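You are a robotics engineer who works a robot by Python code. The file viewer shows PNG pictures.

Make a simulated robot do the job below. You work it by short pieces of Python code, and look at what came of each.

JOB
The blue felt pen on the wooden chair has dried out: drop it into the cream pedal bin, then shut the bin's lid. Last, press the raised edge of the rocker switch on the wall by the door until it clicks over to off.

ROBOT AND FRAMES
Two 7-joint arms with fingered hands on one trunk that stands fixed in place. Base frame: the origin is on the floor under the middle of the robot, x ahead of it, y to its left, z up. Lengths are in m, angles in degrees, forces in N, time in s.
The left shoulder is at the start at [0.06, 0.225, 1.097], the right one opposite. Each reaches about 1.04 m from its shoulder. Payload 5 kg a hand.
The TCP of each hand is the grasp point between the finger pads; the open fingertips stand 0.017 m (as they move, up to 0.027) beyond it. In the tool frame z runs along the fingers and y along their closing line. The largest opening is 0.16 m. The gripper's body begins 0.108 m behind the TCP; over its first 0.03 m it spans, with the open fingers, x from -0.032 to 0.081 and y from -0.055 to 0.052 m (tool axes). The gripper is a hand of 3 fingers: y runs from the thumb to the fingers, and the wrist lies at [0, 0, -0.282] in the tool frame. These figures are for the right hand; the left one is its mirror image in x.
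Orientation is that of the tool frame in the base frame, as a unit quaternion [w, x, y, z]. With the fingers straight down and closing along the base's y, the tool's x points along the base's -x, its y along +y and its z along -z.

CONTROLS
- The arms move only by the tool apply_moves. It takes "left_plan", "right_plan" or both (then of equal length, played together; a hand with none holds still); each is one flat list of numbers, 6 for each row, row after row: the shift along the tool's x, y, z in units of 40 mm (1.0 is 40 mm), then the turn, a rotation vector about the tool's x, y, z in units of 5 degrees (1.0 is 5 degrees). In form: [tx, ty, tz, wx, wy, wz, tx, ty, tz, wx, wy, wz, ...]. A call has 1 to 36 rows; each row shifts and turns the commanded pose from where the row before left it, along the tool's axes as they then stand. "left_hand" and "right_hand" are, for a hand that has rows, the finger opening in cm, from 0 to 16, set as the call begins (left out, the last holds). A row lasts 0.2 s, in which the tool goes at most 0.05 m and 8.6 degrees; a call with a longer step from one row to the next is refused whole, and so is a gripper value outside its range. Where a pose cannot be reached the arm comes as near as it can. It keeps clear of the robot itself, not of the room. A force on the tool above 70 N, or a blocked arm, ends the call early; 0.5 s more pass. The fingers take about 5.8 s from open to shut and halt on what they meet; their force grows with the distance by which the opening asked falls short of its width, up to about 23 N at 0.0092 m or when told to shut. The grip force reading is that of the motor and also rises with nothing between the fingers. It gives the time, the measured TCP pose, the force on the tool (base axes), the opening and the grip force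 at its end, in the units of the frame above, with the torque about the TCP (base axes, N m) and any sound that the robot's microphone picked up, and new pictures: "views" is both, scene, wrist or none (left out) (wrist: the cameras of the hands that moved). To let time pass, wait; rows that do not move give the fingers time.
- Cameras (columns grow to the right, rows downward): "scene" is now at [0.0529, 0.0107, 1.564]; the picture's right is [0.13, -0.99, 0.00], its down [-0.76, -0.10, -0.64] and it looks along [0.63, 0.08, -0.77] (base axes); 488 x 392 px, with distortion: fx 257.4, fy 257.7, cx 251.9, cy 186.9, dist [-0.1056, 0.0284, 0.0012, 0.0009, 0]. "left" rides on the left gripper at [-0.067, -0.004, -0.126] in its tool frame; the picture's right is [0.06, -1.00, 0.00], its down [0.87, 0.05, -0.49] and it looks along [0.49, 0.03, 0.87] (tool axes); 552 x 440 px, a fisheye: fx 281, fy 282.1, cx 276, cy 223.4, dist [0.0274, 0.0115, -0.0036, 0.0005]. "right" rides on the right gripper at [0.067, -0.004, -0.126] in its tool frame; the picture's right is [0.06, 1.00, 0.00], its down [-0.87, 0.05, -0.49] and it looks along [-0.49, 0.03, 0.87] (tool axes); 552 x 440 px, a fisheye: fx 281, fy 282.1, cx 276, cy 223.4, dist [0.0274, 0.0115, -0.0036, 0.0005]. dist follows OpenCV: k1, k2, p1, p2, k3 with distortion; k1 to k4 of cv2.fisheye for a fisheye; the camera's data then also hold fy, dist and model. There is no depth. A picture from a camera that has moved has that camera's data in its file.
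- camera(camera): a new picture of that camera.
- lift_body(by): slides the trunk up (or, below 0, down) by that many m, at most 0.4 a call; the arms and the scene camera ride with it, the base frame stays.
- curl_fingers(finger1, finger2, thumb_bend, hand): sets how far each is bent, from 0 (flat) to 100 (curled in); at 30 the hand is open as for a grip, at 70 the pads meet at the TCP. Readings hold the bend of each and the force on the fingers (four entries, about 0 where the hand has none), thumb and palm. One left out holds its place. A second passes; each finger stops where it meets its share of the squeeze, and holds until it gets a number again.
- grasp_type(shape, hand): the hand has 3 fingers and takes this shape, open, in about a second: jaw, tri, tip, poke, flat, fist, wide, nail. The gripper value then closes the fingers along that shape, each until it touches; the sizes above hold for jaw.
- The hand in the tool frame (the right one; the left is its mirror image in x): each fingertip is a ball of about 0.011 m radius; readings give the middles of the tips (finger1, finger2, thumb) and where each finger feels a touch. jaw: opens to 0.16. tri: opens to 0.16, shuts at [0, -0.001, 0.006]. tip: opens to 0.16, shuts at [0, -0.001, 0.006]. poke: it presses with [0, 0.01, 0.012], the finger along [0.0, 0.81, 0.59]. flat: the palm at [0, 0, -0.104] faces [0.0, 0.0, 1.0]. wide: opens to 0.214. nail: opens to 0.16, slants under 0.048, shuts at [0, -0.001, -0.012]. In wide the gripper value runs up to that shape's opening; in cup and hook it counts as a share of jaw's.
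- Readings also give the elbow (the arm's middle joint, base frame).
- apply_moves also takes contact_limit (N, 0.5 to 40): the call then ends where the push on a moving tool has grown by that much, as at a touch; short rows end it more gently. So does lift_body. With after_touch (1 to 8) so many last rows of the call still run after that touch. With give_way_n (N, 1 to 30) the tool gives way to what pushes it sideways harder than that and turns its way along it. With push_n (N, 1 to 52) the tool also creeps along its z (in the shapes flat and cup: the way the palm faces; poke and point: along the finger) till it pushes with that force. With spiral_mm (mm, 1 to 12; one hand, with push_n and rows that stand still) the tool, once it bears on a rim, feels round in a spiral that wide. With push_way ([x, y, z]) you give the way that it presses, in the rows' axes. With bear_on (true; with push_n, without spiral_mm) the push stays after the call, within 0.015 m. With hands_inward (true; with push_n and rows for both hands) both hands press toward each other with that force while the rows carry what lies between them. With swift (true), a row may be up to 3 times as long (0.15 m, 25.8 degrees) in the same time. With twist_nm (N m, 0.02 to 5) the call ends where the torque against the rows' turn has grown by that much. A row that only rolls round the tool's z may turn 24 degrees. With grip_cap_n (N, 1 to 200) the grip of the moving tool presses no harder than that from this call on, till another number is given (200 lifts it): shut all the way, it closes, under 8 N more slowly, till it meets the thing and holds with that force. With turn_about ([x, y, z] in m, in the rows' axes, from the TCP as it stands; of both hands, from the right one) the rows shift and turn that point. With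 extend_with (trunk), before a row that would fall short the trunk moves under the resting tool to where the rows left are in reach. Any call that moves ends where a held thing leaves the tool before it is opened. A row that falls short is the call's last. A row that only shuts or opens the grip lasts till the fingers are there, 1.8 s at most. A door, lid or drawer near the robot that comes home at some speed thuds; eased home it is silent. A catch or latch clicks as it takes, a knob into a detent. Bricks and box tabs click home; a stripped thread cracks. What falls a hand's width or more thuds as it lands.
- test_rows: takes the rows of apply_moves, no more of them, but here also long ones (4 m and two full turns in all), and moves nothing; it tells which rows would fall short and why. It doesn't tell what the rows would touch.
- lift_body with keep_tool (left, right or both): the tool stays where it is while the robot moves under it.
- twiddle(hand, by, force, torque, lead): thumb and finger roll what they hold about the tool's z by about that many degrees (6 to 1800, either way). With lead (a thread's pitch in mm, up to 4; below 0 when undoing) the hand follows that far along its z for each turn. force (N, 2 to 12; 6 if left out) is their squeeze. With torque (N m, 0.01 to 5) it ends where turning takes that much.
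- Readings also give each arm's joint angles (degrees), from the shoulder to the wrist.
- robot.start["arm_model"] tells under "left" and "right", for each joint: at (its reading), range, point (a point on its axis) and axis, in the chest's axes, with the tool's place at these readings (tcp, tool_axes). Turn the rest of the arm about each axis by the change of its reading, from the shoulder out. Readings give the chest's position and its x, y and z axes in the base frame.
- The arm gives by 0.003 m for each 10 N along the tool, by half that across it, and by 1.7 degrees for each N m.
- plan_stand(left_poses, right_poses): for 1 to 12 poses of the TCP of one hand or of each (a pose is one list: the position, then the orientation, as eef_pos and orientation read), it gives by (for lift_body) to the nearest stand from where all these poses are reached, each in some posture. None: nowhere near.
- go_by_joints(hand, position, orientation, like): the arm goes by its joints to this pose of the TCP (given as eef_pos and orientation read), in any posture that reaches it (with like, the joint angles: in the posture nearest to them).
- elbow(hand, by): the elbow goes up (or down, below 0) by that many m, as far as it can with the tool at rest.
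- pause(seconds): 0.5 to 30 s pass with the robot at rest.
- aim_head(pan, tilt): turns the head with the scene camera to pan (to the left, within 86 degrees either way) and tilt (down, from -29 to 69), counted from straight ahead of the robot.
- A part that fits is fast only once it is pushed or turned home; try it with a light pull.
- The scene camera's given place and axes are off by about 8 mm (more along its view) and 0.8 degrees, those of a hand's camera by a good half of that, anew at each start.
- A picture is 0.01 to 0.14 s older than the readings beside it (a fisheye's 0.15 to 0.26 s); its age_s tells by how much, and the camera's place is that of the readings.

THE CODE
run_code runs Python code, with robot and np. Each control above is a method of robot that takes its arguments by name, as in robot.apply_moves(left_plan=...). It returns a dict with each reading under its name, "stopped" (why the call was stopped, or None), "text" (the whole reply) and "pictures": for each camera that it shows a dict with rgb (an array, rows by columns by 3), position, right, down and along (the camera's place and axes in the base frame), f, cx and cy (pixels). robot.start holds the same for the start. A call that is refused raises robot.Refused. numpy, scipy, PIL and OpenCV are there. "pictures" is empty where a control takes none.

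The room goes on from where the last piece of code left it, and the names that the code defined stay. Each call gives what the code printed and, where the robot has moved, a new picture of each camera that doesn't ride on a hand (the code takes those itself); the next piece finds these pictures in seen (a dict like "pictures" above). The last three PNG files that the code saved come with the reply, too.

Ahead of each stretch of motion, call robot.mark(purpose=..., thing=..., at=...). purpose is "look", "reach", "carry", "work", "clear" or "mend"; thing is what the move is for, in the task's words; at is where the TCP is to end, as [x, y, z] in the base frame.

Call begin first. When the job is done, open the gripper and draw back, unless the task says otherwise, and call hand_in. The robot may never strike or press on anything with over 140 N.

Request:
begin()

```text
The code runs in /workdir/runs/start0.
clock: 0.0
left_eef_pos: [0.4893, 0.3343, 1.336]
left_orientation: [0.0, -0.001, 1.0, 0.0]
left_ft_force: [0.6, 0.5, -0.7]
left_wrist_torque: [0.01, 0.01, 0.01]
left_finger_gap: 0.1601
left_grip_force: 0.0
left_shape: jaw
left_bend: [30.0, 30.0, 30.0]
left_finger forces: [0.1, 0.0, 0.0, 0.0, 0.1, 0.0]
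left_fingertips: [[-0.0152, 0.0909, 0.0066], [0.0149, 0.0914, 0.0058], [0.0001, -0.0922, 0.0049]]
left_joint angles: [-10.1, 10.2, -0.1, 63.3, -74.8, 140.0, 39.7]
left_elbow: [0.1686, 0.3385, 1.4679]
right_eef_pos: [0.4267, -0.1423, 1.3893]
right_orientation: [0.0, 0.0, 1.0, 0.0]
right_ft_force: [0.0, -0.5, 0.1]
right_wrist_torque: [-0.02, -0.02, -0.03]
right_finger_gap: 0.1598
right_grip_force: 0.0
right_shape: jaw
right_bend: [30.0, 30.0, 30.0]
right_finger forces: [0.0, 0.1, 0.0, 0.0, 0.0, 0.0]
right_fingertips: [[0.0155, 0.0893, 0.007], [-0.0154, 0.0897, 0.0067], [0.0007, -0.0913, 0.005]]
right_joint angles: [-21.4, 13.3, 21.2, 62.6, -93.1, 160.7, -126.7]
right_elbow: [0.1727, -0.3033, 1.4773]
trunk travel left (down, up): [-0.485, 0.105]
chest position: [0.0002, -0.001, 1.0974]
chest axes: [[1.0, 0.0004, -0.0001], [-0.0004, 1.0, 0.0], [0.0001, 0.0, 1.0]]
head pan, tilt: [7.3, 50.2]
at 0 s; pictures: scene
```

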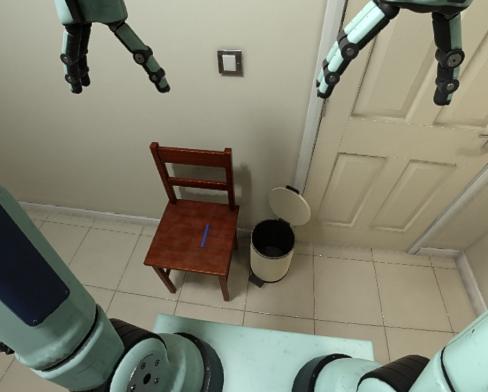

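```python
import numpy as np, cv2
from PIL import Image
print(robot.start.keys())
print(robot.start['arm_model'])
P={}
for c in ['scene','left','right']:
    r=robot.camera(camera=c)
    p=r['pictures'][c]; P[c]=p
    print(c,{k:v for k,v in p.items() if k!='rgb'})
    im=Image.fromarray(p['rgb']); im=im.resize((im.width*2,im.height*2),Image.LANCZOS); im.save(f'{c}0.png')
print(r['text'])
```

```text
dict_keys(['stopped', 'text', 'clock', 'left_eef_pos', 'left_orientation', 'left_ft_force', 'left_wrist_torque', 'left_finger_gap', 'left_grip_force', 'left_shape', 'left_bend', 'left_finger forces', 'left_fingertips', 'left_joint angles', 'left_elbow', 'right_eef_pos', 'right_orientation', 'right_ft_force', 'right_wrist_torque', 'right_finger_gap', 'right_grip_force', 'right_shape', 'right_bend', 'right_finger forces', 'right_fingertips', 'right_joint angles', 'right_elbow', 'trunk travel left (down, up)', 'chest position', 'chest axes', 'head pan, tilt', 'pictures', 'arm_model'])
{'left': {'at': [-10.08, 10.22, -0.07, 63.27, -74.83, 139.97, 39.68], 'range': [[-129.0, 129.0], [-84.0, 118.0], [-147.0, 147.0], [2.0, 147.0], [-164.0, 164.0], [-164.0, 164.0], [-172.0, 172.0]], 'point': [[0.0599, 0.1662, -0.1603], [0.0599, 0.2248, 0.0001], [0.081, 0.2619, 0.1128], [0.1678, 0.34, 0.3715], [0.2636, 0.3479, 0.4426], [0.4905, 0.3336, 0.5204], [0.4905, 0.3336, 0.4504]], 'axis': [[-0.0001, 0.3429, 0.9394], [0.175, 0.9249, -0.3376], [-0.1746, -0.3083, -0.9352], [0.1738, 0.9252, -0.3374], [-0.9442, 0.0592, -0.3242], [-0.6668, 0.5526, 0.5], [-0.0002, 0.0, 1.0]], 'slides': [False, False, False, False, False, False, False], 'tcp': [0.4906, 0.3336, 0.2387], 'tool_axes': [[-1.0, -0.0004, -0.0002], [-0.0004, 1.0, 0.0], [0.0002, 0.0, -1.0]]}, 'right': {'at': [-21.37, 13.25, 21.19, 62.65, -93.14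, 160.75, -126.67], 'range': [[-129.0, 129.0], [-84.0, 118.0], [-147.0, 147.0], [2.0, 147.0], [-164.0, 164.0], [-164.0, 164.0], [-172.0, 172.0]], 'point': [[0.0599, -0.1663, -0.1604], [0.0599, -0.2249, 0.0001], [0.0857, -0.2556, 0.1137], [0.1734, -0.3002, 0.3799], [0.2508, -0.2645, 0.4638], [0.4266, -0.1432, 0.574], [0.4266, -0.1432, 0.504]], 'axis': [[0.0001, 0.3429, -0.9394], [-0.3644, 0.8748, 0.3193], [0.2134, -0.2553, 0.943], [-0.6675, 0.6667, 0.3316], [0.7317, 0.5046, 0.4583], [0.5172, 0.695, -0.4995], [0.0002, 0.0007, -1.0]], 'slides': [False, False, False, False, False, False, False], 'tcp': [0.4266, -0.143, 0.2922], 'tool_axes': [[-1.0, -0.0002, -0.0002], [-0.0002, 1.0, 0.0007], [0.0002, 0.0007, -1.0]]}}
scene {'position': array([0.0529, 0.0107, 1.564 ]), 'right': array([ 0.127 , -0.9919,  0.    ]), 'down': array([-0.7624, -0.0977, -0.6397]), 'along': array([ 0.6345,  0.0812, -0.7686]), 'f': 257.4, 'cx': 251.9, 'cy': 186.9, 'fy': 257.7, 'dist': array([-0.1056,  0.0284,  0.0012,  0.0009,  0.    ]), 'model': 'radial', 'age_s': 0.052}
left {'position': array([0.5573, 0.3302, 1.4612]), 'right': array([-0.0606, -0.9982,  0.0011]), 'down': array([-0.8695,  0.0533,  0.491 ]), 'along': array([-0.4902,  0.0288, -0.8712]), 'f': 281.0, 'cx': 276.0, 'cy': 223.4, 'fy': 282.1, 'dist': array([ 0.0274,  0.0115, -0.0036,  0.0005]), 'model': 'fisheye', 'age_s': 0.23}
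right {'position': array([ 0.3606, -0.146 ,  1.515 ]), 'right': array([-0.0625,  0.998 ,  0.001 ]), 'down': array([0.8687, 0.0539, 0.4922]), 'along': array([ 0.4912,  0.0317, -0.8704]), 'f': 281.0, 'cx': 276.0, 'cy': 223.4, 'fy': 282.1, 'dist': array([ 0.0274,  0.0115, -0.0036,  0.0005]), 'model': 'fisheye', 'age_s': 0.218}
taken
at 0 s; pictures: scene0.png, left0.png, right0.png
```

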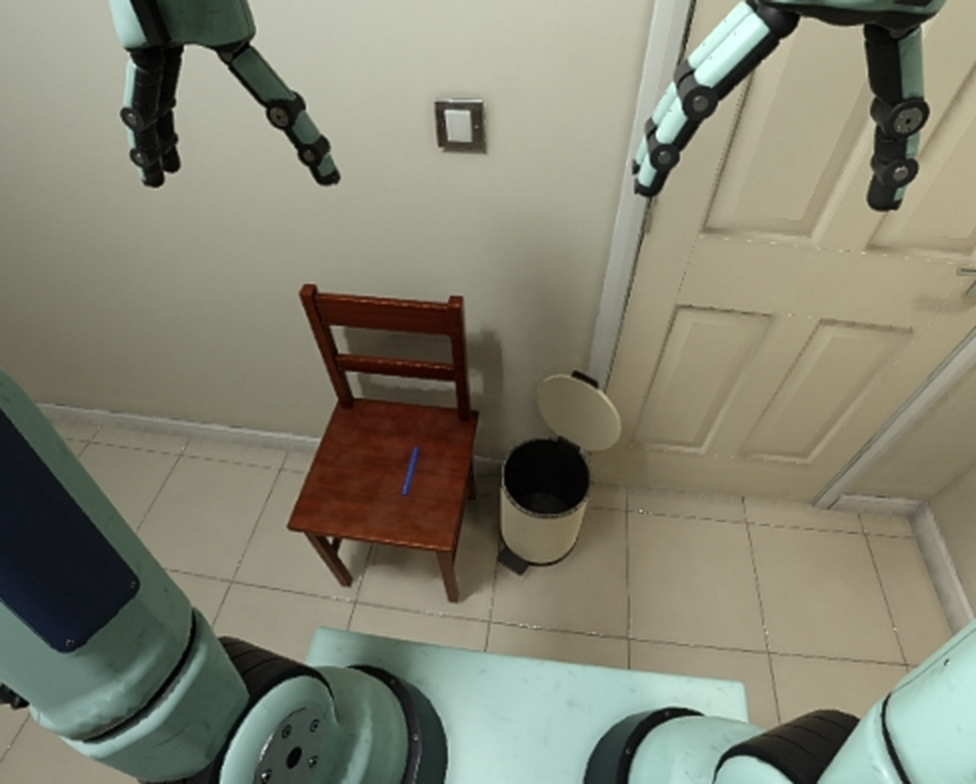

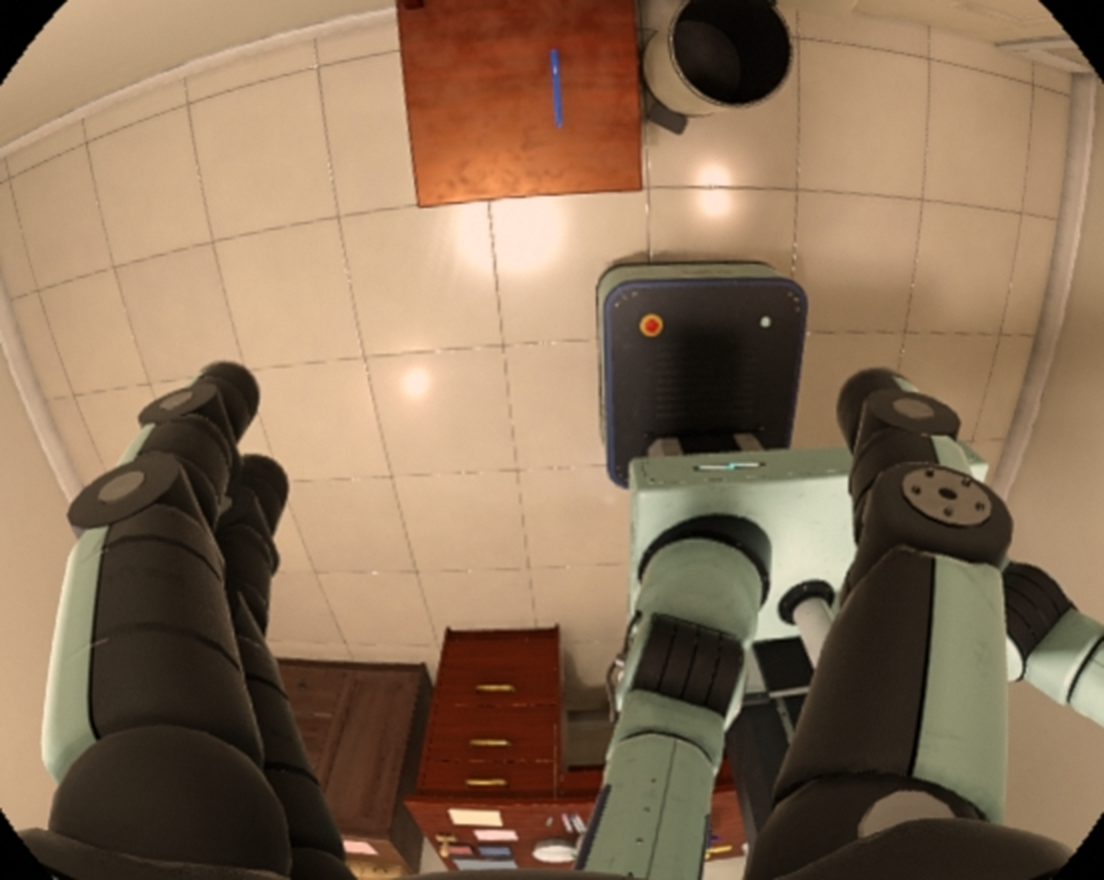

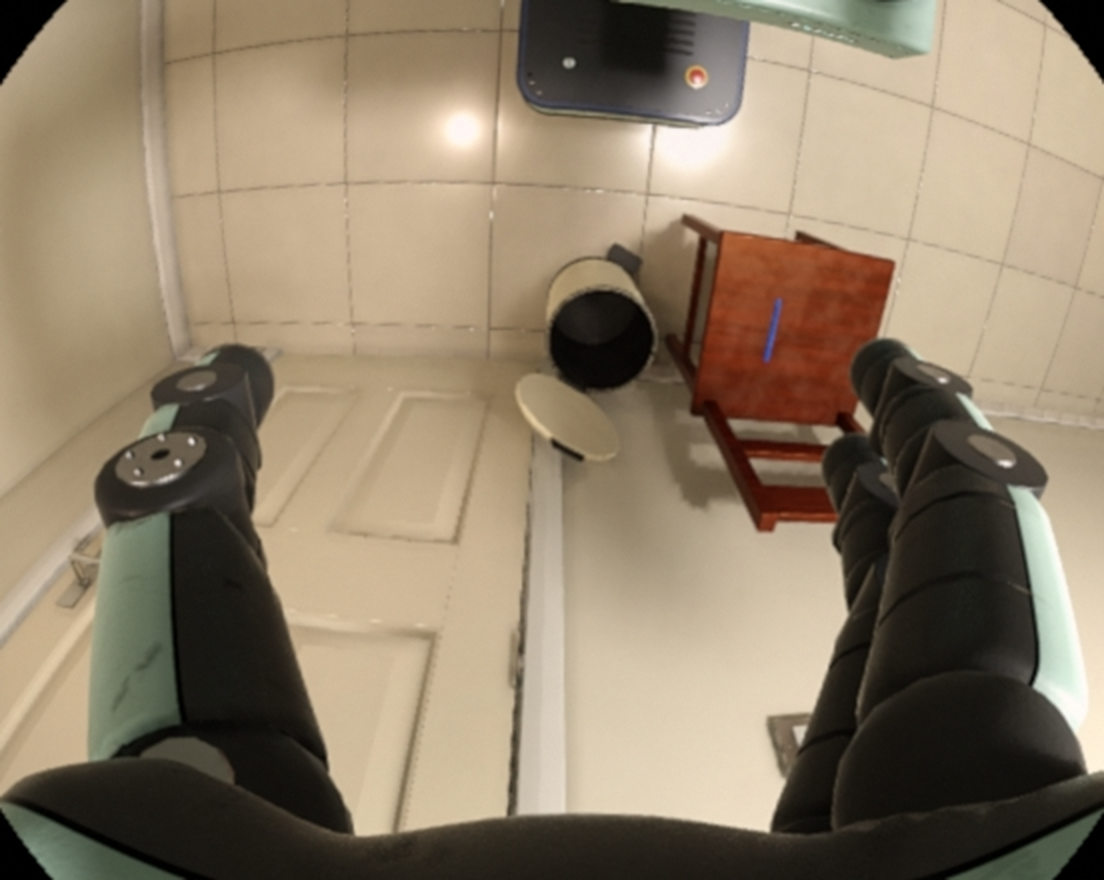

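```python
from scipy.spatial.transform import Rotation as R, Slerp
from PIL import ImageDraw
def Kof(p): return np.array([[p['f'],0,p['cx']],[0,p.get('fy',p['f']),p['cy']],[0,0,1.]])
def ray(p,u,v):
    pt=np.array([[[u,v]]],float)
    if p['model']=='fisheye': n=cv2.fisheye.undistortPoints(pt,Kof(p),np.array(p['dist'],float).reshape(4,1))[0,0]
    else: n=cv2.undistortPointsIter(pt,Kof(p),np.array(p['dist'],float),None,None,(3,100,1e-9))[0,0]
    d=n[0]*np.array(p['right'])+n[1]*np.array(p['down'])+np.array(p['along'])
    return np.array(p['position']),d/np.linalg.norm(d)
def proj(p,X):
    X=np.atleast_2d(np.array(X,float))-p['position']
    C=np.stack([X@p['right'],X@p['down'],X@p['along']],1)
    if p['model']=='fisheye':
        r=np.hypot(C[:,0],C[:,1]); th=np.arctan2(r,C[:,2]); k=p['dist']
        td=th*(1+k[0]*th**2+k[1]*th**4+k[2]*th**6+k[3]*th**8)
        return np.stack([p['f']*td*C[:,0]/r+p['cx'],p['fy']*td*C[:,1]/r+p['cy']],1)
    return cv2.projectPoints(C,np.zeros(3),np.zeros(3),Kof(p),np.array(p['dist'],float))[0][:,0]
def tri(*obs):
    A=np.zeros((3,3));b=np.zeros(3);rs=[]
    for p,u,v in obs:
        o,d=ray(p,u,v);M=np.eye(3)-np.outer(d,d);A+=M;b+=M@o;rs.append((o,M))
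    X=np.linalg.solve(A,b)
    return X,[round(float(np.linalg.norm(M@(X-o))),4) for o,M in rs]
def hit(p,u,v,val,ax=2):
    o,d=ray(p,u,v);return o+d*(val-o[ax])/d[ax]
def crop(p,box,s,name,grid=10,pts=None,gamma=1):
    a=p['rgb']
    if gamma!=1: a=(255*(a/255.)**gamma).astype(np.uint8)
    im=Image.fromarray(a).crop(box); im=im.resize((im.width*s,im.height*s),Image.BICUBIC)
    d=ImageDraw.Draw(im)
    if grid:
        for x in range((box[0]//grid+1)*grid,box[2],grid):
            X=(x-box[0]+.5)*s; d.line([X,0,X,8],fill='yellow'); d.text((X+2,8),str(x),fill='yellow')
            for y in range((box[1]//grid+1)*grid,box[3],grid):
                Y=(y-box[1]+.5)*s; d.ellipse([X-1,Y-1,X+1,Y+1],fill='lime')
        for y in range((box[1]//grid+1)*grid,box[3],grid):
            Y=(y-box[1]+.5)*s; d.line([0,Y,8,Y],fill='yellow'); d.text((10,Y-5),str(y),fill='yellow')
    if pts is not None:
        for u,v in pts:
            X=(u-box[0]+.5)*s;Y=(v-box[1]+.5)*s; d.ellipse([X-2,Y-2,X+2,Y+2],fill='magenta')
    im.save(name)
crop(P['scene'],(135,130,325,310),6,'a.png')
crop(P['left'],(190,0,410,120),5,'b.png')
crop(P['right'],(245,95,455,275),5,'c.png')
```

```text
at 0 s; pictures: a.png, b.png, c.png
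```

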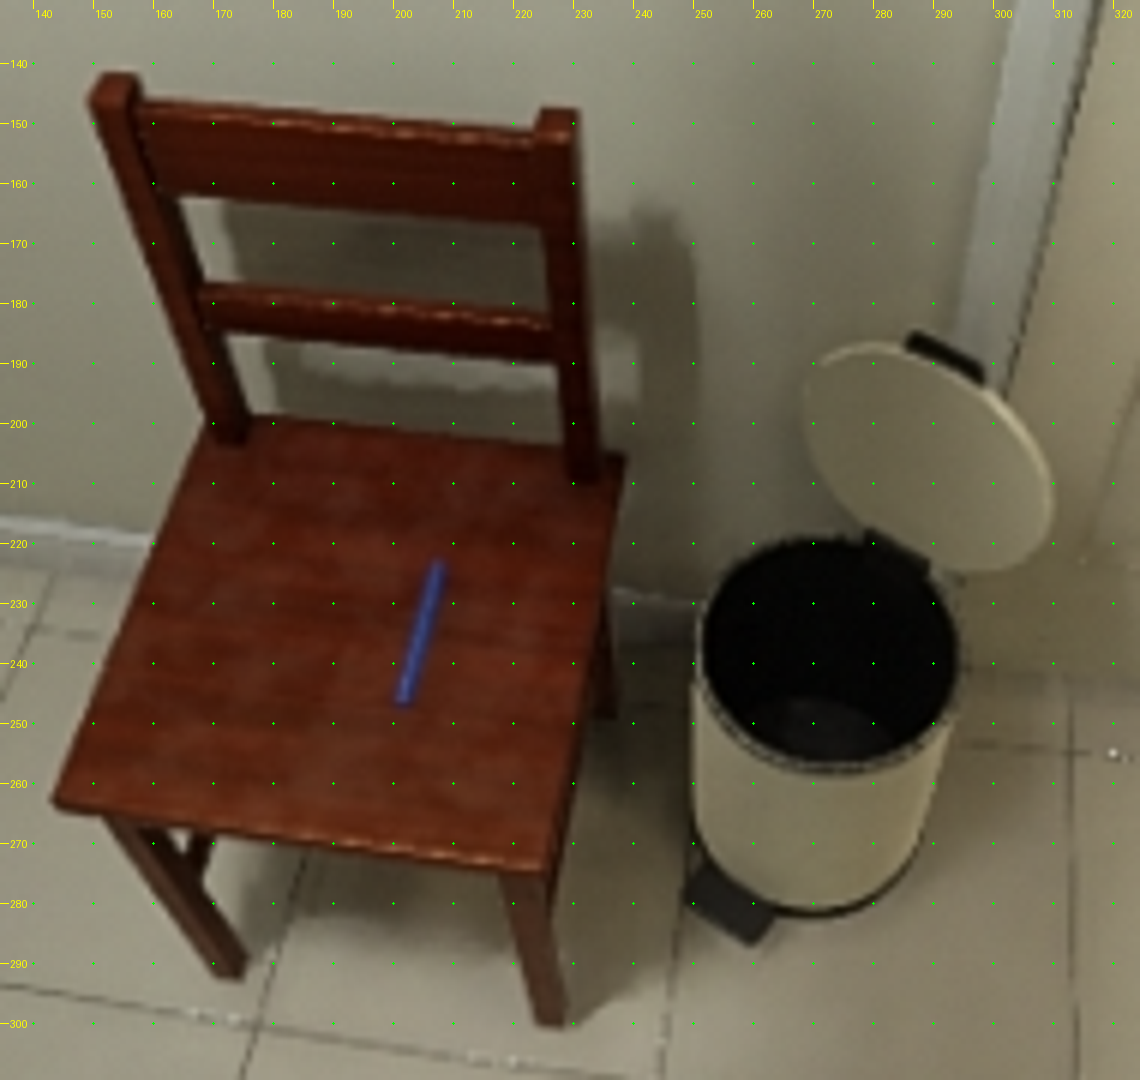

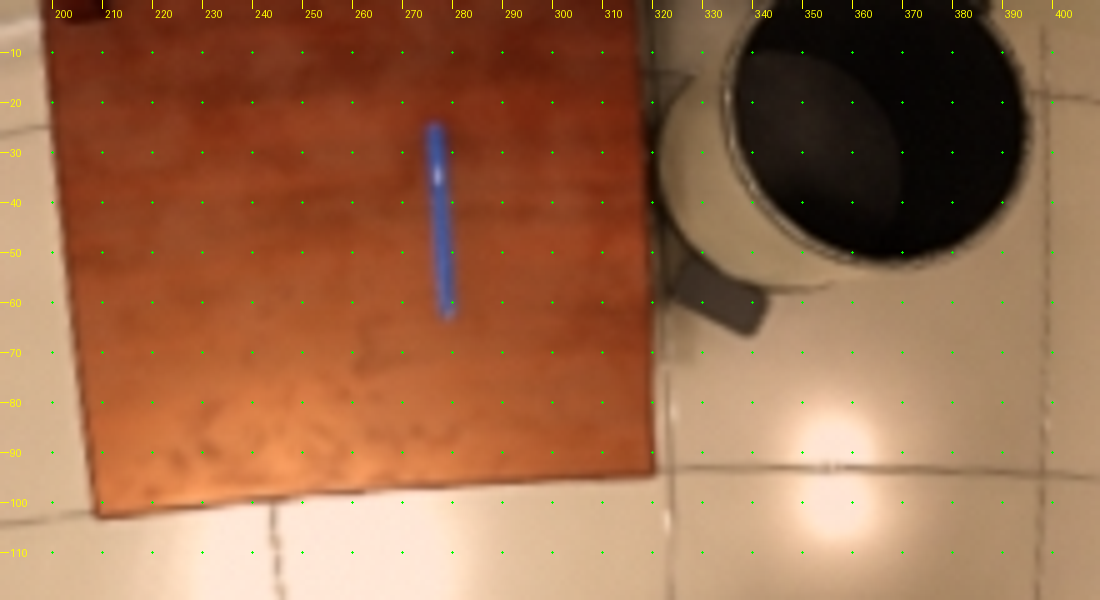

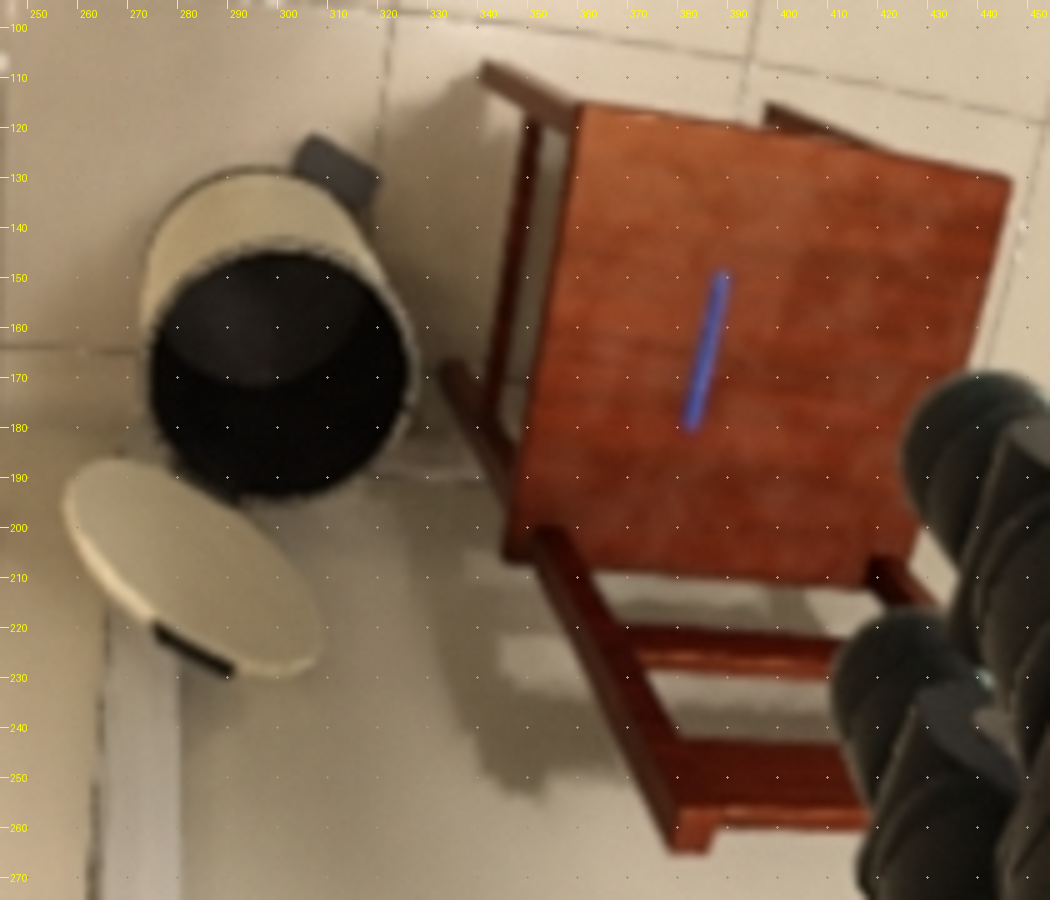

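```python
np.set_printoptions(precision=4,suppress=True)
S,L,Rr=P['scene'],P['left'],P['right']
print('pen far',tri((S,207.5,223),(L,276.4,24.3),(Rr,382.6,180.8)))
print('pen near',tri((S,201.4,247),(L,279.2,63.2),(Rr,389.3,148.8)))
print('pen far LR',tri((L,276.4,24.3),(Rr,382.6,180.8)))
print('pen near LR',tri((L,279.2,63.2),(Rr,389.3,148.8)))
print('seat FL',tri((S,143.3,262.7),(L,208.6,103.3),(Rr,447,130.7)))
print('seat FR',tri((S,225.3,274),(L,320.5,94.4),(Rr,360.7,115)))
print('seat BR',tri((S,238.6,205.5),(Rr,345.5,207)))
print('post R top',tri((S,227.5,149.5),(Rr,383.5,261)))
print('pedal a',tri((S,260,287),(L,339.5,67),(Rr,307,121)))
print('pedal b',tri((S,248.3,280),(L,323.5,59),(Rr,321,130)))
print('tab a',tri((S,286,185.7),(Rr,291,229)))
print('tab b',tri((S,298,191.5),(Rr,275.5,220)))
print('hinge a',tri((S,279,218),(Rr,292.5,195)))
print('hinge b',tri((S,289.5,223.5),(Rr,278,187.5)))
print('rim c',tri((S,272.6,238.5),(L,365,22),(Rr,300.6,169)))
print('leg FR',hit(S,226,300,0),hit(Rr,342,107,0))
print('wall floor',hit(S,140,223,0),hit(S,245,236,0),hit(S,320,246,0),hit(Rr,330,183,0))
crop(S,(205,38,257,88),18,'a.png',grid=5)
crop(Rr,(370,340,420,400),14,'b.png',grid=5)
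crop(S,(240,175,320,295),9,'c.png',gamma=.6)
```

```text
pen far (array([0.7347, 0.3268, 0.4298]), [0.0127, 0.0155, 0.0094])
pen near (array([0.5947, 0.3252, 0.4313]), [0.0109, 0.0161, 0.0105])
pen far LR (array([0.732 , 0.3195, 0.4646]), [0.0082, 0.0082])
pen near LR (array([0.596 , 0.319 , 0.4632]), [0.0102, 0.0102])
seat FL (array([0.4768, 0.5872, 0.4214]), [0.0088, 0.0121, 0.0111])
seat FR (array([0.4774, 0.1841, 0.4256]), [0.0087, 0.0162, 0.0095])
seat BR (array([0.8857, 0.198 , 0.3888]), [0.008, 0.008])
post R top (array([0.8521, 0.221 , 0.8361]), [0.0073, 0.0073])
pedal a (array([ 0.5853,  0.0246, -0.0001]), [0.014, 0.0221, 0.0113])
pedal b (array([ 0.6259,  0.1035, -0.0088]), [0.017, 0.0227, 0.0138])
tab a (array([ 0.9257, -0.0525,  0.5475]), [0.004, 0.004])
tab b (array([ 0.8853, -0.1154,  0.5568]), [0.0017, 0.0017])
hinge a (array([ 0.8836, -0.038 ,  0.3043]), [0.0047, 0.0047])
hinge b (array([ 0.8568, -0.1044,  0.2948]), [0.0002, 0.0002])
rim c (array([ 0.7625, -0.0182,  0.2992]), [0.0149, 0.0228, 0.0112])
leg FR [0.4682 0.2175 0.    ] [0.4864 0.2154 0.    ]
wall floor [0.9057 0.9352 0.    ] [0.905  0.1674 0.    ] [ 0.8915 -0.3422  0.    ] [0.9273 0.2063 0.    ]
at 0 s; pictures: a.png, b.png, c.png
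```

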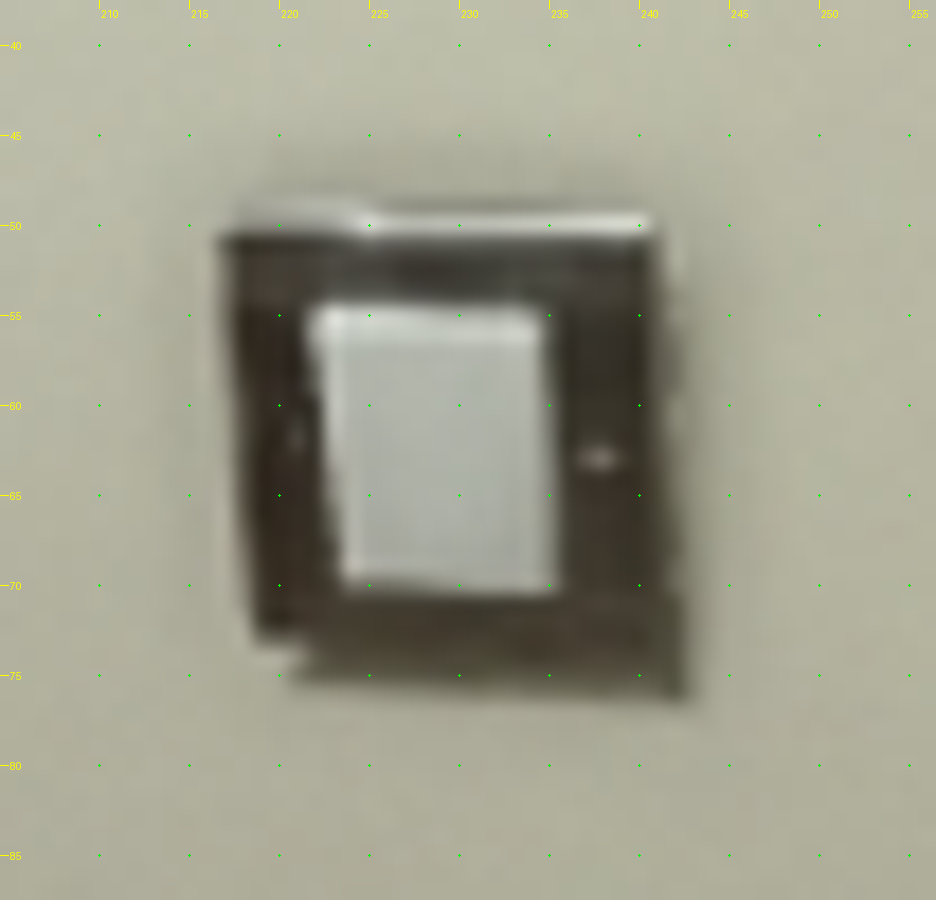

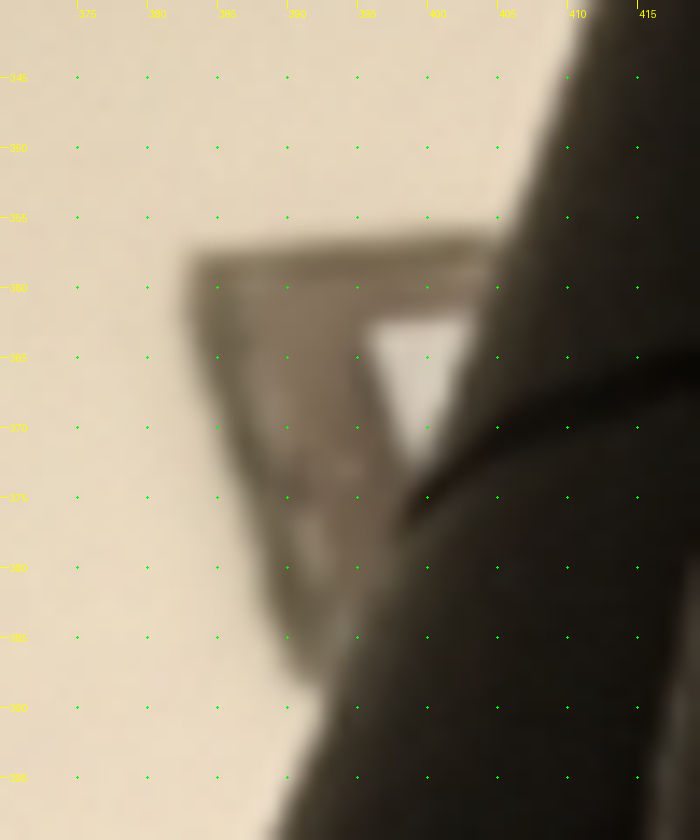

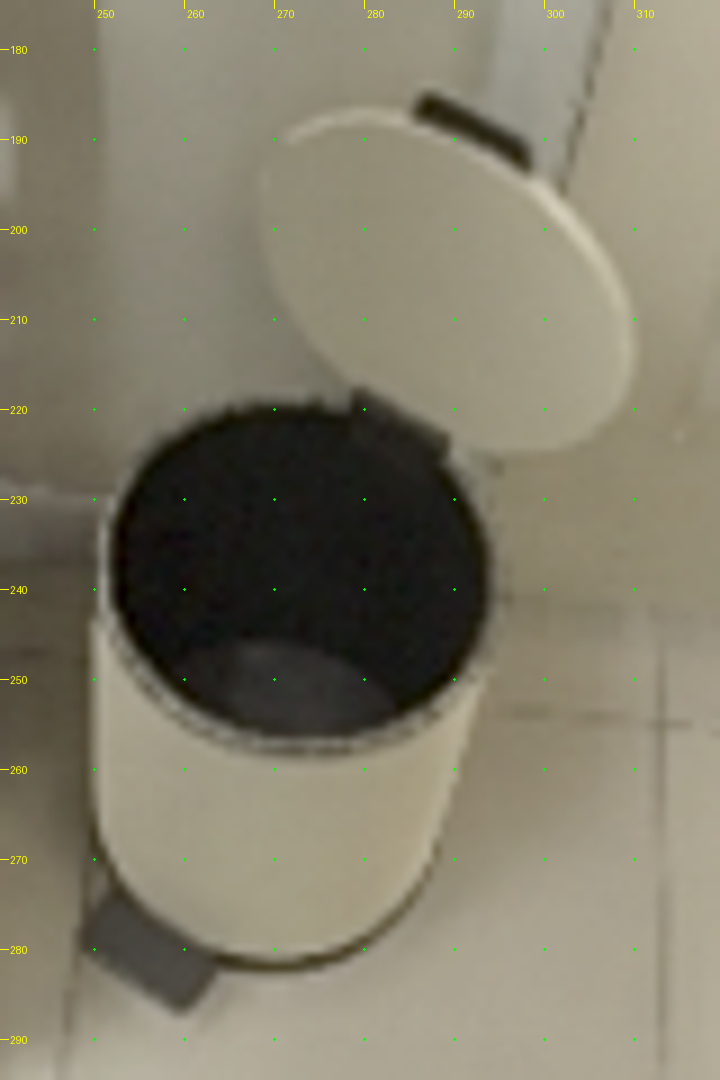

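```python
def ortho(p,z,xr,yr,res,name=None,gamma=1,step=.1):
    xs=np.arange(xr[1],xr[0],-res); ys=np.arange(yr[1],yr[0],-res)
    X,Y=np.meshgrid(xs,ys,indexing='ij')
    W=np.stack([X.ravel(),Y.ravel(),np.full(X.size,z)],1)
    uv=proj(p,W).astype(np.float32)
    im=cv2.remap(p['rgb'],uv[:,0].reshape(X.shape),uv[:,1].reshape(X.shape),cv2.INTER_CUBIC)
    if name:
        I=Image.fromarray((255*(im/255.)**gamma).astype(np.uint8));d=ImageDraw.Draw(I)
        for x in np.arange(np.ceil(xr[0]/step)*step,xr[1],step):
            v=(xr[1]-x)/res; d.line([0,v,6,v],fill='red'); d.text((8,v-5),f'{x:.2f}',fill='red')
            for y in np.arange(np.ceil(yr[0]/step)*step,yr[1],step):
                u=(yr[1]-y)/res; d.ellipse([u-1,v-1,u+1,v+1],fill='lime')
        for y in np.arange(np.ceil(yr[0]/step)*step,yr[1],step):
            u=(yr[1]-y)/res; d.line([u,0,u,6],fill='red'); d.text((u-8,8),f'{y:.2f}',fill='red')
        I.save(name)
    return im
def avg(c,n=6):
    ps=[robot.camera(camera=c)['pictures'][c] for _ in range(n)]
    p=dict(ps[-1]); p['rgb']=np.mean([q['rgb'] for q in ps],0).round().astype(np.uint8); return p
for c,n in zip(['scene','left','right'],'abc'):
    ortho(P[c],0,(-.6,1.1),(-1.4,1.6),.0025,n+'.png',step=.2)
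```

```text
at 0 s; pictures: a.png, b.png, c.png
```

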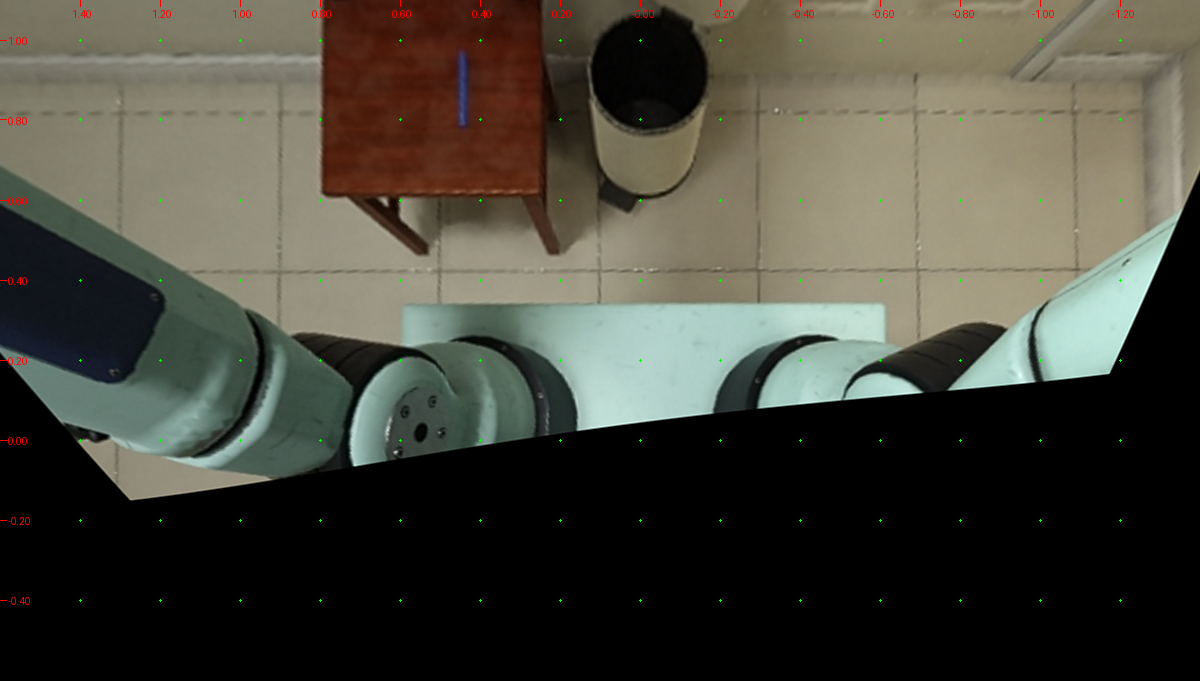

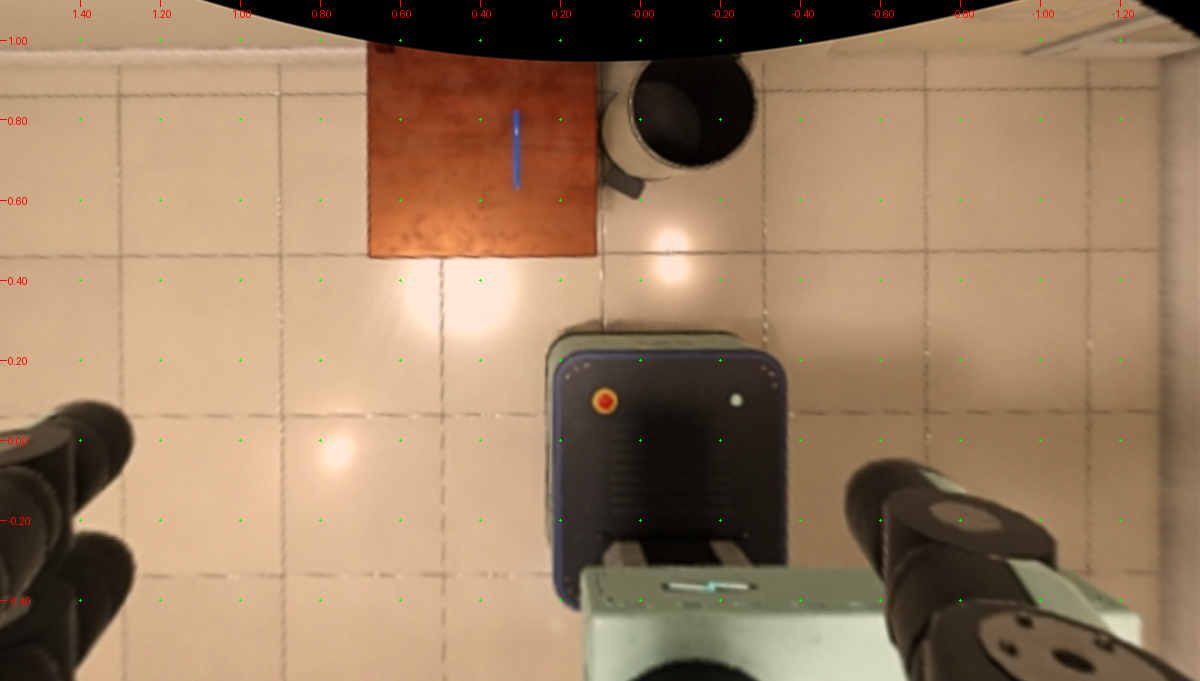

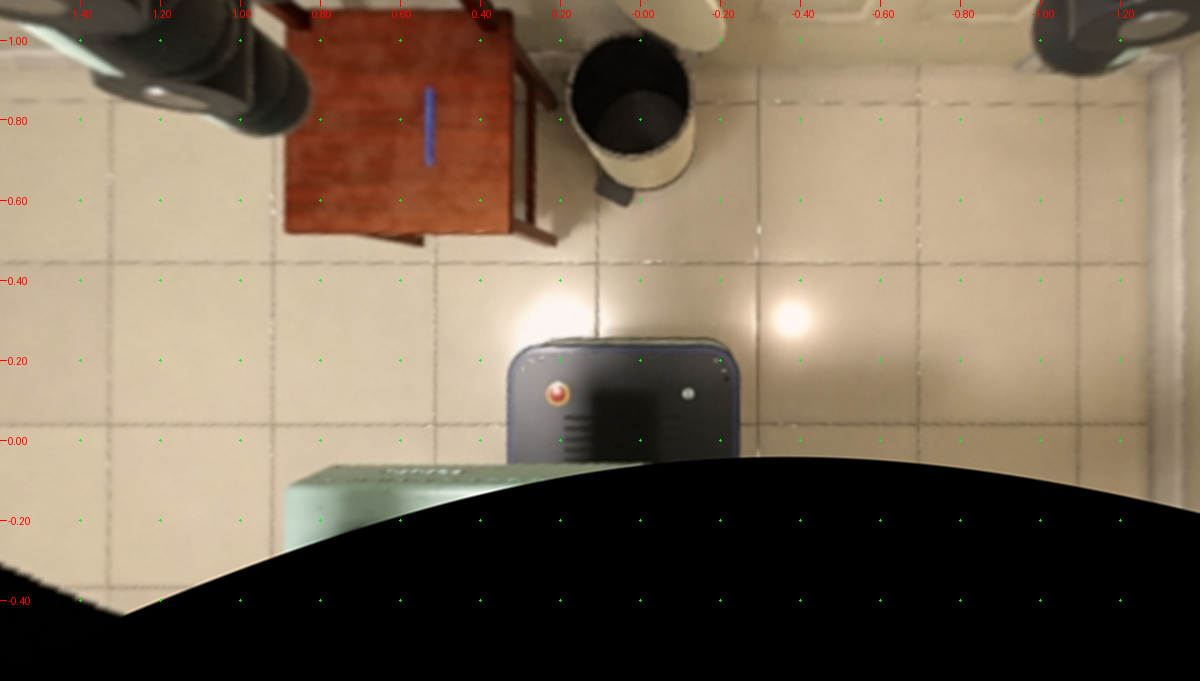

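```python
from scipy.optimize import least_squares
from scipy.ndimage import map_coordinates, gaussian_filter1d
for c in P: P[c]=avg(c)
def linepts(p,x0,y0,pitch=.4,w=.05):
    g=p['rgb'].astype(float).mean(2); out=[]
    t=np.arange(-w,w+1e-6,.002); s=np.arange(-.05,.0501,.005)
    for ax in (0,1):
        for i in (range(-3,2) if ax==0 else range(-3,5)):
            for j in (range(-4,4) if ax==0 else range(-3,1)):
                for f in (.25,.5,.75):
                    a=(x0 if ax==0 else y0)+pitch*i; b=(y0 if ax==0 else x0)+pitch*(j+f)
                    A,B=np.meshgrid(a+t,b+s,indexing='ij')
                    W=np.stack([A.ravel(),B.ravel(),0*A.ravel()],1) if ax==0 else np.stack([B.ravel(),A.ravel(),0*A.ravel()],1)
                    if ((W-p['position'])@p['along']).min()<.1: continue
                    uv=proj(p,W)
                    if uv.min()<2 or uv[:,0].max()>g.shape[1]-3 or uv[:,1].max()>g.shape[0]-3: continue
                    v=map_coordinates(g,[uv[:,1],uv[:,0]],order=3).reshape(A.shape)
                    pr=v.mean(1)
                    if v.min()<70 or v.max()>245: continue
                    bg=np.linspace(pr[:4].mean(),pr[-4:].mean(),len(pr)); d=bg-pr
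                    if abs(bg[0]-bg[-1])>12: continue
                    k=d.argmax()
                    if d[k]<6 or k<6 or k>len(t)-7 or d.min()<-3: continue
                    ww=np.clip(d-d[k]*.4,0,None)
                    if (ww>0).sum()>14: continue
                    tc=(ww*t).sum()/ww.sum()
                    X=[a+tc,b,0] if ax==0 else [b,a+tc,0]
                    out.append((ax,i,*proj(p,X)[0]))
    return out
LP={'scene':linepts(P['scene'],.422,.102),'left':linepts(P['left'],.467,.093),'right':linepts(P['right'],.443,.108)}
print({k:len(v) for k,v in LP.items()})
def corr(p,e):
    M=np.stack([p['right'],p['down'],p['along']],1); q=dict(p)
    q['position']=p['position']+M@e[:3]; M2=M@R.from_rotvec(e[3:]).as_matrix()
    q['right'],q['down'],q['along']=M2.T; return q
feats=[dict(scene=(207.5,223),left=(276.4,24.3),right=(382.6,180.8)),dict(scene=(201.4,247),left=(279.2,63.2),right=(389.3,148.8)),
dict(scene=(143.3,262.7),left=(208.6,103.3),right=(447,130.7)),dict(scene=(225.3,274),left=(320.5,94.4),right=(360.7,115)),dict(scene=(260,287),left=(339.5,67),right=(307,121))]
cams=['scene','left','right']
def res(x):
    r=[];Q={}
    for k,c in enumerate(cams):
        e=x[6*k:6*k+6];q=Q[c]=corr(P[c],e)
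        s=1 if c=='scene' else .55
        r+=list(e[:3]/(.006*s))+list(e[3:]/np.radians(.55*s))
        for ax,i,u,v in LP[c]:
            X=hit(q,u,v,0); X=R.from_rotvec([0,0,x[21]]).apply(X)
            r.append((X[ax]-x[18+ax]-x[20]*i)/.002)
    for f in feats:
        X,_=tri(*[(Q[c],*uv) for c,uv in f.items()])
        for c,uv in f.items(): r+=list((proj(Q[c],X)[0]-uv)/.6)
    r.append(x[21]/.01)
    return np.array(r)
x0=np.zeros(22);x0[18:21]=[.445,.1,.4]
sol=least_squares(res,x0,loss='soft_l1',x_scale=.01)
E={c:sol.x[6*k:6*k+6] for k,c in enumerate(cams)}
for c in cams: print(c,E[c][:3],np.degrees(E[c][3:]))
print(sol.x[18:],np.std(sol.fun))
S,L,Rr=[corr(P[c],E[c]) for c in cams]
for f in feats: print(tri((S,*f['scene']),(L,*f['left']),(Rr,*f['right'])))
print('seat BR',tri((S,238.6,205.5),(Rr,345.5,207)))
print('post R top',tri((S,227.5,149.5),(Rr,383.5,261)))
print('tab a',tri((S,286,185.7),(Rr,291,229)))
print('tab b',tri((S,298,191.5),(Rr,275.5,220)))
print('hinge a',tri((S,279,218),(Rr,292.5,195)))
print('hinge b',tri((S,289.5,223.5),(Rr,278,187.5)))
print('rim c',tri((S,272.6,238.5),(L,365,22),(Rr,300.6,169)))
print('wall floor',hit(S,140,223,0),hit(S,245,236,0),hit(S,320,246,0),hit(Rr,330,183,0))
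print('rocker BR',tri((S,235.3,70.3),(Rr,395.7,362.5)))
```

```text
{'scene': 31, 'left': 108, 'right': 76}
scene [-0.0004 -0.0025 -0.0067] [ 1.006   0.277  -0.1099]
left [0.0039 0.0018 0.0026] [-0.4228 -0.3551  0.1082]
right [0.0027 0.0046 0.0015] [-0.2209 -0.3359 -0.3501]
[ 0.4532  0.0988  0.4023 -0.0015] 0.48252485560813835
(array([0.7303, 0.3177, 0.4632]), [0.0014, 0.001, 0.0017])
(array([0.5946, 0.317 , 0.4613]), [0.0004, 0.0009, 0.0007])
(array([0.4798, 0.5726, 0.451 ]), [0.0012, 0.0014, 0.0002])
(array([0.4804, 0.1796, 0.4527]), [0.0013, 0.0008, 0.0021])
(array([0.5864, 0.0226, 0.0432]), [0.0008, 0.0006, 0.0008])
seat BR (array([0.8726, 0.1825, 0.446 ]), [0.0008, 0.0008])
post R top (array([0.8417, 0.2092, 0.8684]), [0.0004, 0.0004])
tab a (array([ 0.9017, -0.0574,  0.6107]), [0.0008, 0.0008])
tab b (array([ 0.8629, -0.117 ,  0.6201]), [0.0021, 0.0021])
hinge a (array([ 0.8659, -0.0447,  0.3765]), [0.0007, 0.0007])
hinge b (array([ 0.8391, -0.1078,  0.3702]), [0.0043, 0.0043])
rim c (array([ 0.7582, -0.0188,  0.3342]), [0.0011, 0.0028, 0.0025])
wall floor [0.9443 0.9416 0.    ] [0.9434 0.164  0.    ] [ 0.9296 -0.353   0.    ] [0.9379 0.199  0.    ]
rocker BR (array([0.9242, 0.1784, 1.1692]), [0.0007, 0.0007])
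at 0 s; pictures: none, as the robot has not moved
```

```python
def px(box,s,pts): return [(x/s+box[0]-.5,y/s+box[1]-.5) for x,y in pts]
lidS=px((240,175),9,[(290,135),(360,107),(410,113),(540,180),(590,228),(625,290),(636,350),(620,410),(580,442),(530,452),(340,385),(290,315),(263,250),(260,190)])
lidR=px((245,95),5,[(63,505),(80,468),(120,458),(160,467),(265,528),(300,575),(324,630),(305,668),(265,677),(140,622),(100,585),(72,545)])
rimS=px((240,175),9,[(98,560),(112,645),(160,712),(230,750),(300,760),(390,742),(460,685),(495,600),(280,400),(200,410),(130,460)])
rimR=px((245,95),5,[(280,240),(350,258),(400,305),(418,370),(398,442),(340,492),(280,504),(145,380),(160,310),(210,258)])
rimL=px((190,0),5,[(722,100),(735,160),(775,222),(830,260),(890,269),(960,250),(1015,195),(1032,125),(1020,55),(735,25)])
th=np.linspace(0,2*np.pi,720)
def binmodel(x):
    cx,cy,h,r,yaw,ang,dh,zh,rl,off=x
    n=np.array([np.cos(yaw),np.sin(yaw),0]);a=np.array([-n[1],n[0],0]);up=np.array([0,0,1.])
    C=np.array([cx,cy,h]);rim=C+r*(np.outer(np.cos(th),n)+np.outer(np.sin(th),a))
    H=C+n*dh+up*zh; d=-n*np.cos(ang)+up*np.sin(ang); m=n*np.sin(ang)+up*np.cos(ang)
    lid=H+d*dh+m*off+rl*(np.outer(np.cos(th),d)+np.outer(np.sin(th),a))
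    return rim,lid,H,d,m
def dist(p,W,pts):
    uv=proj(p,W); return [np.linalg.norm(uv-q,axis=1).min() for q in pts]
def rb(x):
    rim,lid,*_=binmodel(x)
    return np.array(dist(S,rim,rimS)+dist(Rr,rim,rimR)+dist(L,rim,rimL)+dist(S,lid,lidS)+dist(Rr,lid,lidR)+[(x[6]-x[3]-.01)/.01,(x[7]-.005)/.005,x[9]/.003])
sb=least_squares(rb,[.758,-.019,.335,.12,-.52,1.6,.13,.005,.12,0],x_scale=.01,diff_step=None)
print(sb.x,np.degrees(sb.x[4:6]),np.std(sb.fun))
rim,lid,H,d,m=binmodel(sb.x);print(H,lid[0],lid[:,0].max())
crop(S,(240,175,320,295),9,'a.png',pts=proj(S,np.r_[rim[::20],lid[::20]]))
crop(Rr,(245,110,345,250),7,'b.png',pts=proj(Rr,np.r_[rim[::20],lid[::20]]))
```

```text
[ 0.7576 -0.0184  0.3447  0.1228 -0.483   1.7118  0.1231  0.0029  0.1258
 -0.    ] [-27.6761  98.0804] 0.34011770883538556
[ 0.8666 -0.0756  0.3477] [ 0.8975 -0.0918  0.5941] 0.9423782379511885
at 0 s; pictures: a.png, b.png
```

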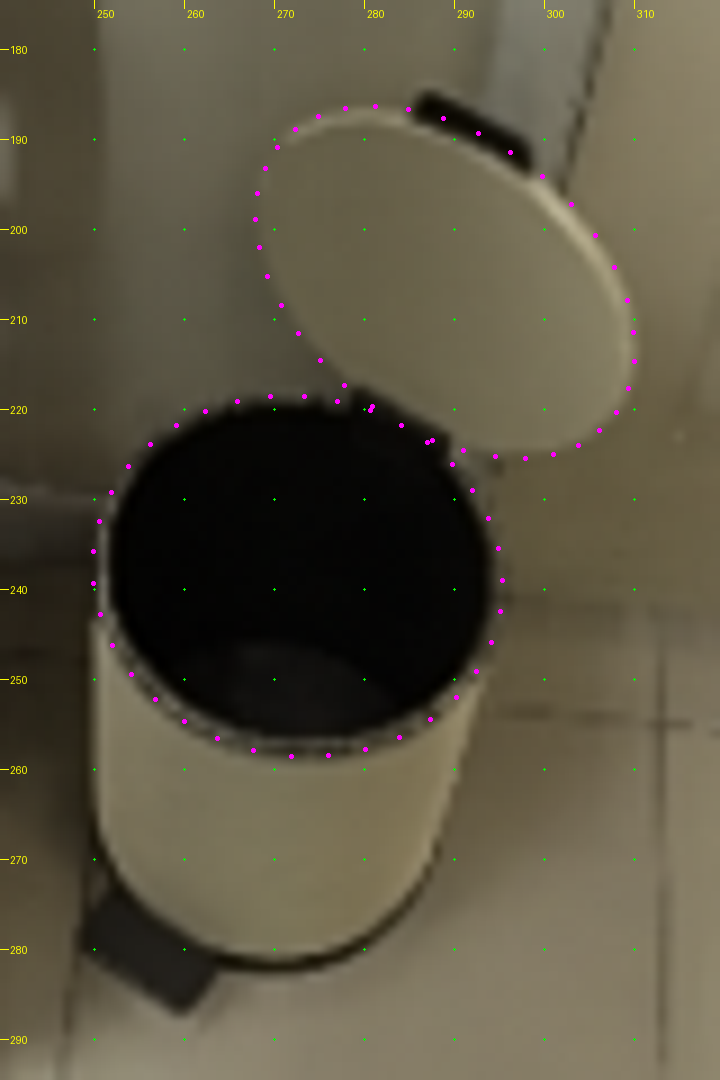

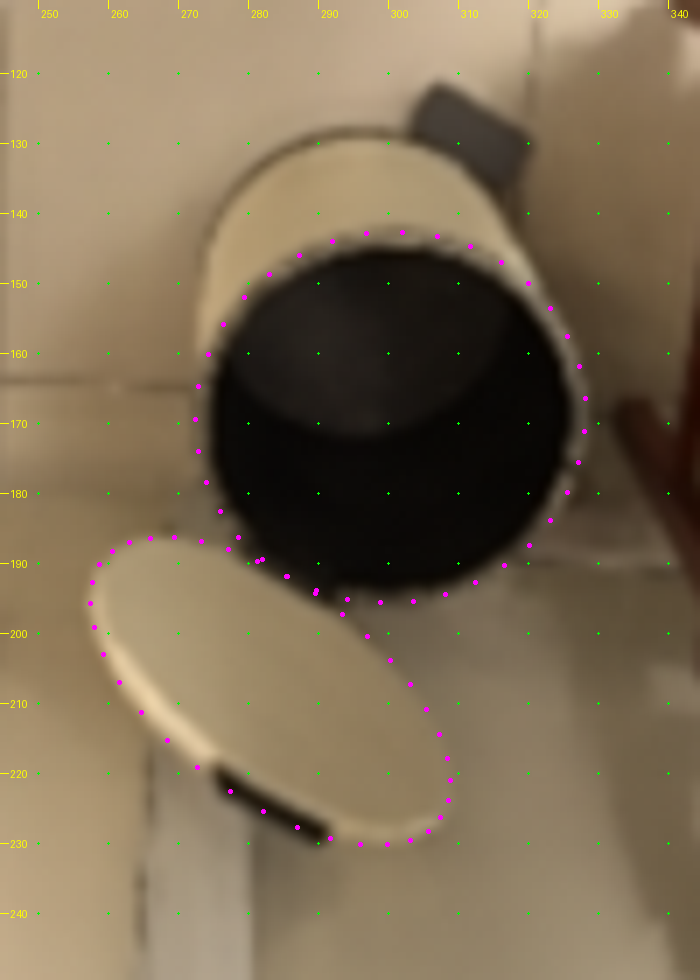

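```python
def Rq(q): return R.from_quat([q[1],q[2],q[3],q[0]])
def qR(r):
    q=r.as_quat(); return [float(q[3]),float(q[0]),float(q[1]),float(q[2])]
def Ryz(y,z):
    z=np.array(z,float);z/=np.linalg.norm(z);y=np.array(y,float);y-=z*(y@z);y/=np.linalg.norm(y)
    return R.from_matrix(np.stack([np.cross(y,z),y,z],1))
up=np.array([0,0,1.]); yaw=sb.x[4]; nb=np.array([np.cos(yaw),np.sin(yaw),0]); ab=np.array([-nb[1],nb[0],0])
def Rlid(p):
    p=np.radians(p); return Ryz(np.sin(p)*nb+np.cos(p)*up,np.cos(p)*nb-np.sin(p)*up)
Rdown=Ryz([0,1,0],[0,0,-1])
def pose(p,r): return [float(v) for v in p]+qR(r)
cand={'pen':pose([.662,.317,.455],Rdown),'drop':pose([.755,-.017,.35],Rlid(65)),'drop75':pose([.755,-.017,.35],Rlid(75)),'lidtop':pose([.885,-.086,.59],Rlid(65)),'lidtop55':pose([.885,-.086,.59],Rlid(55)),
'lidlow':pose([.63,.05,.37],Rlid(25)),'lidlow10':pose([.63,.05,.37],Rlid(10)),'sw':pose([.91,.2,1.21],Ryz([0,0,1],[1,0,-.4])),'sw2':pose([.91,.2,1.21],Ryz([0,0,-1],[1,0,.5]))}
for k,v in cand.items():
    print(k,robot.plan_stand(left_poses=[v])['text'])
print(robot.plan_stand(left_poses=[cand[k] for k in ['pen','drop','lidtop','lidlow']])['text'])
print(robot.plan_stand(left_poses=[cand[k] for k in ['pen','drop','lidtop','lidlow','sw2']])['text'])
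print('frame',hit(S,294,185,.93,0),hit(S,302,190,.93,0),hit(Rr,280,250,.93,0),hit(Rr,265,250,.93,0))
```

```text
pen by: -0.3
drop by: -0.4
drop75 by: -0.4
lidtop by: None
lidtop55 by: None
lidlow by: -0.2
lidlow10 by: -0.2
sw by: 0.1
sw2 by: 0.0
by: None
by: None
frame [ 0.93   -0.0985  0.5908] [ 0.93   -0.144   0.5585] [ 0.93   -0.0979  0.7101] [ 0.93   -0.1503  0.7153]
at 0 s; pictures: scene
```

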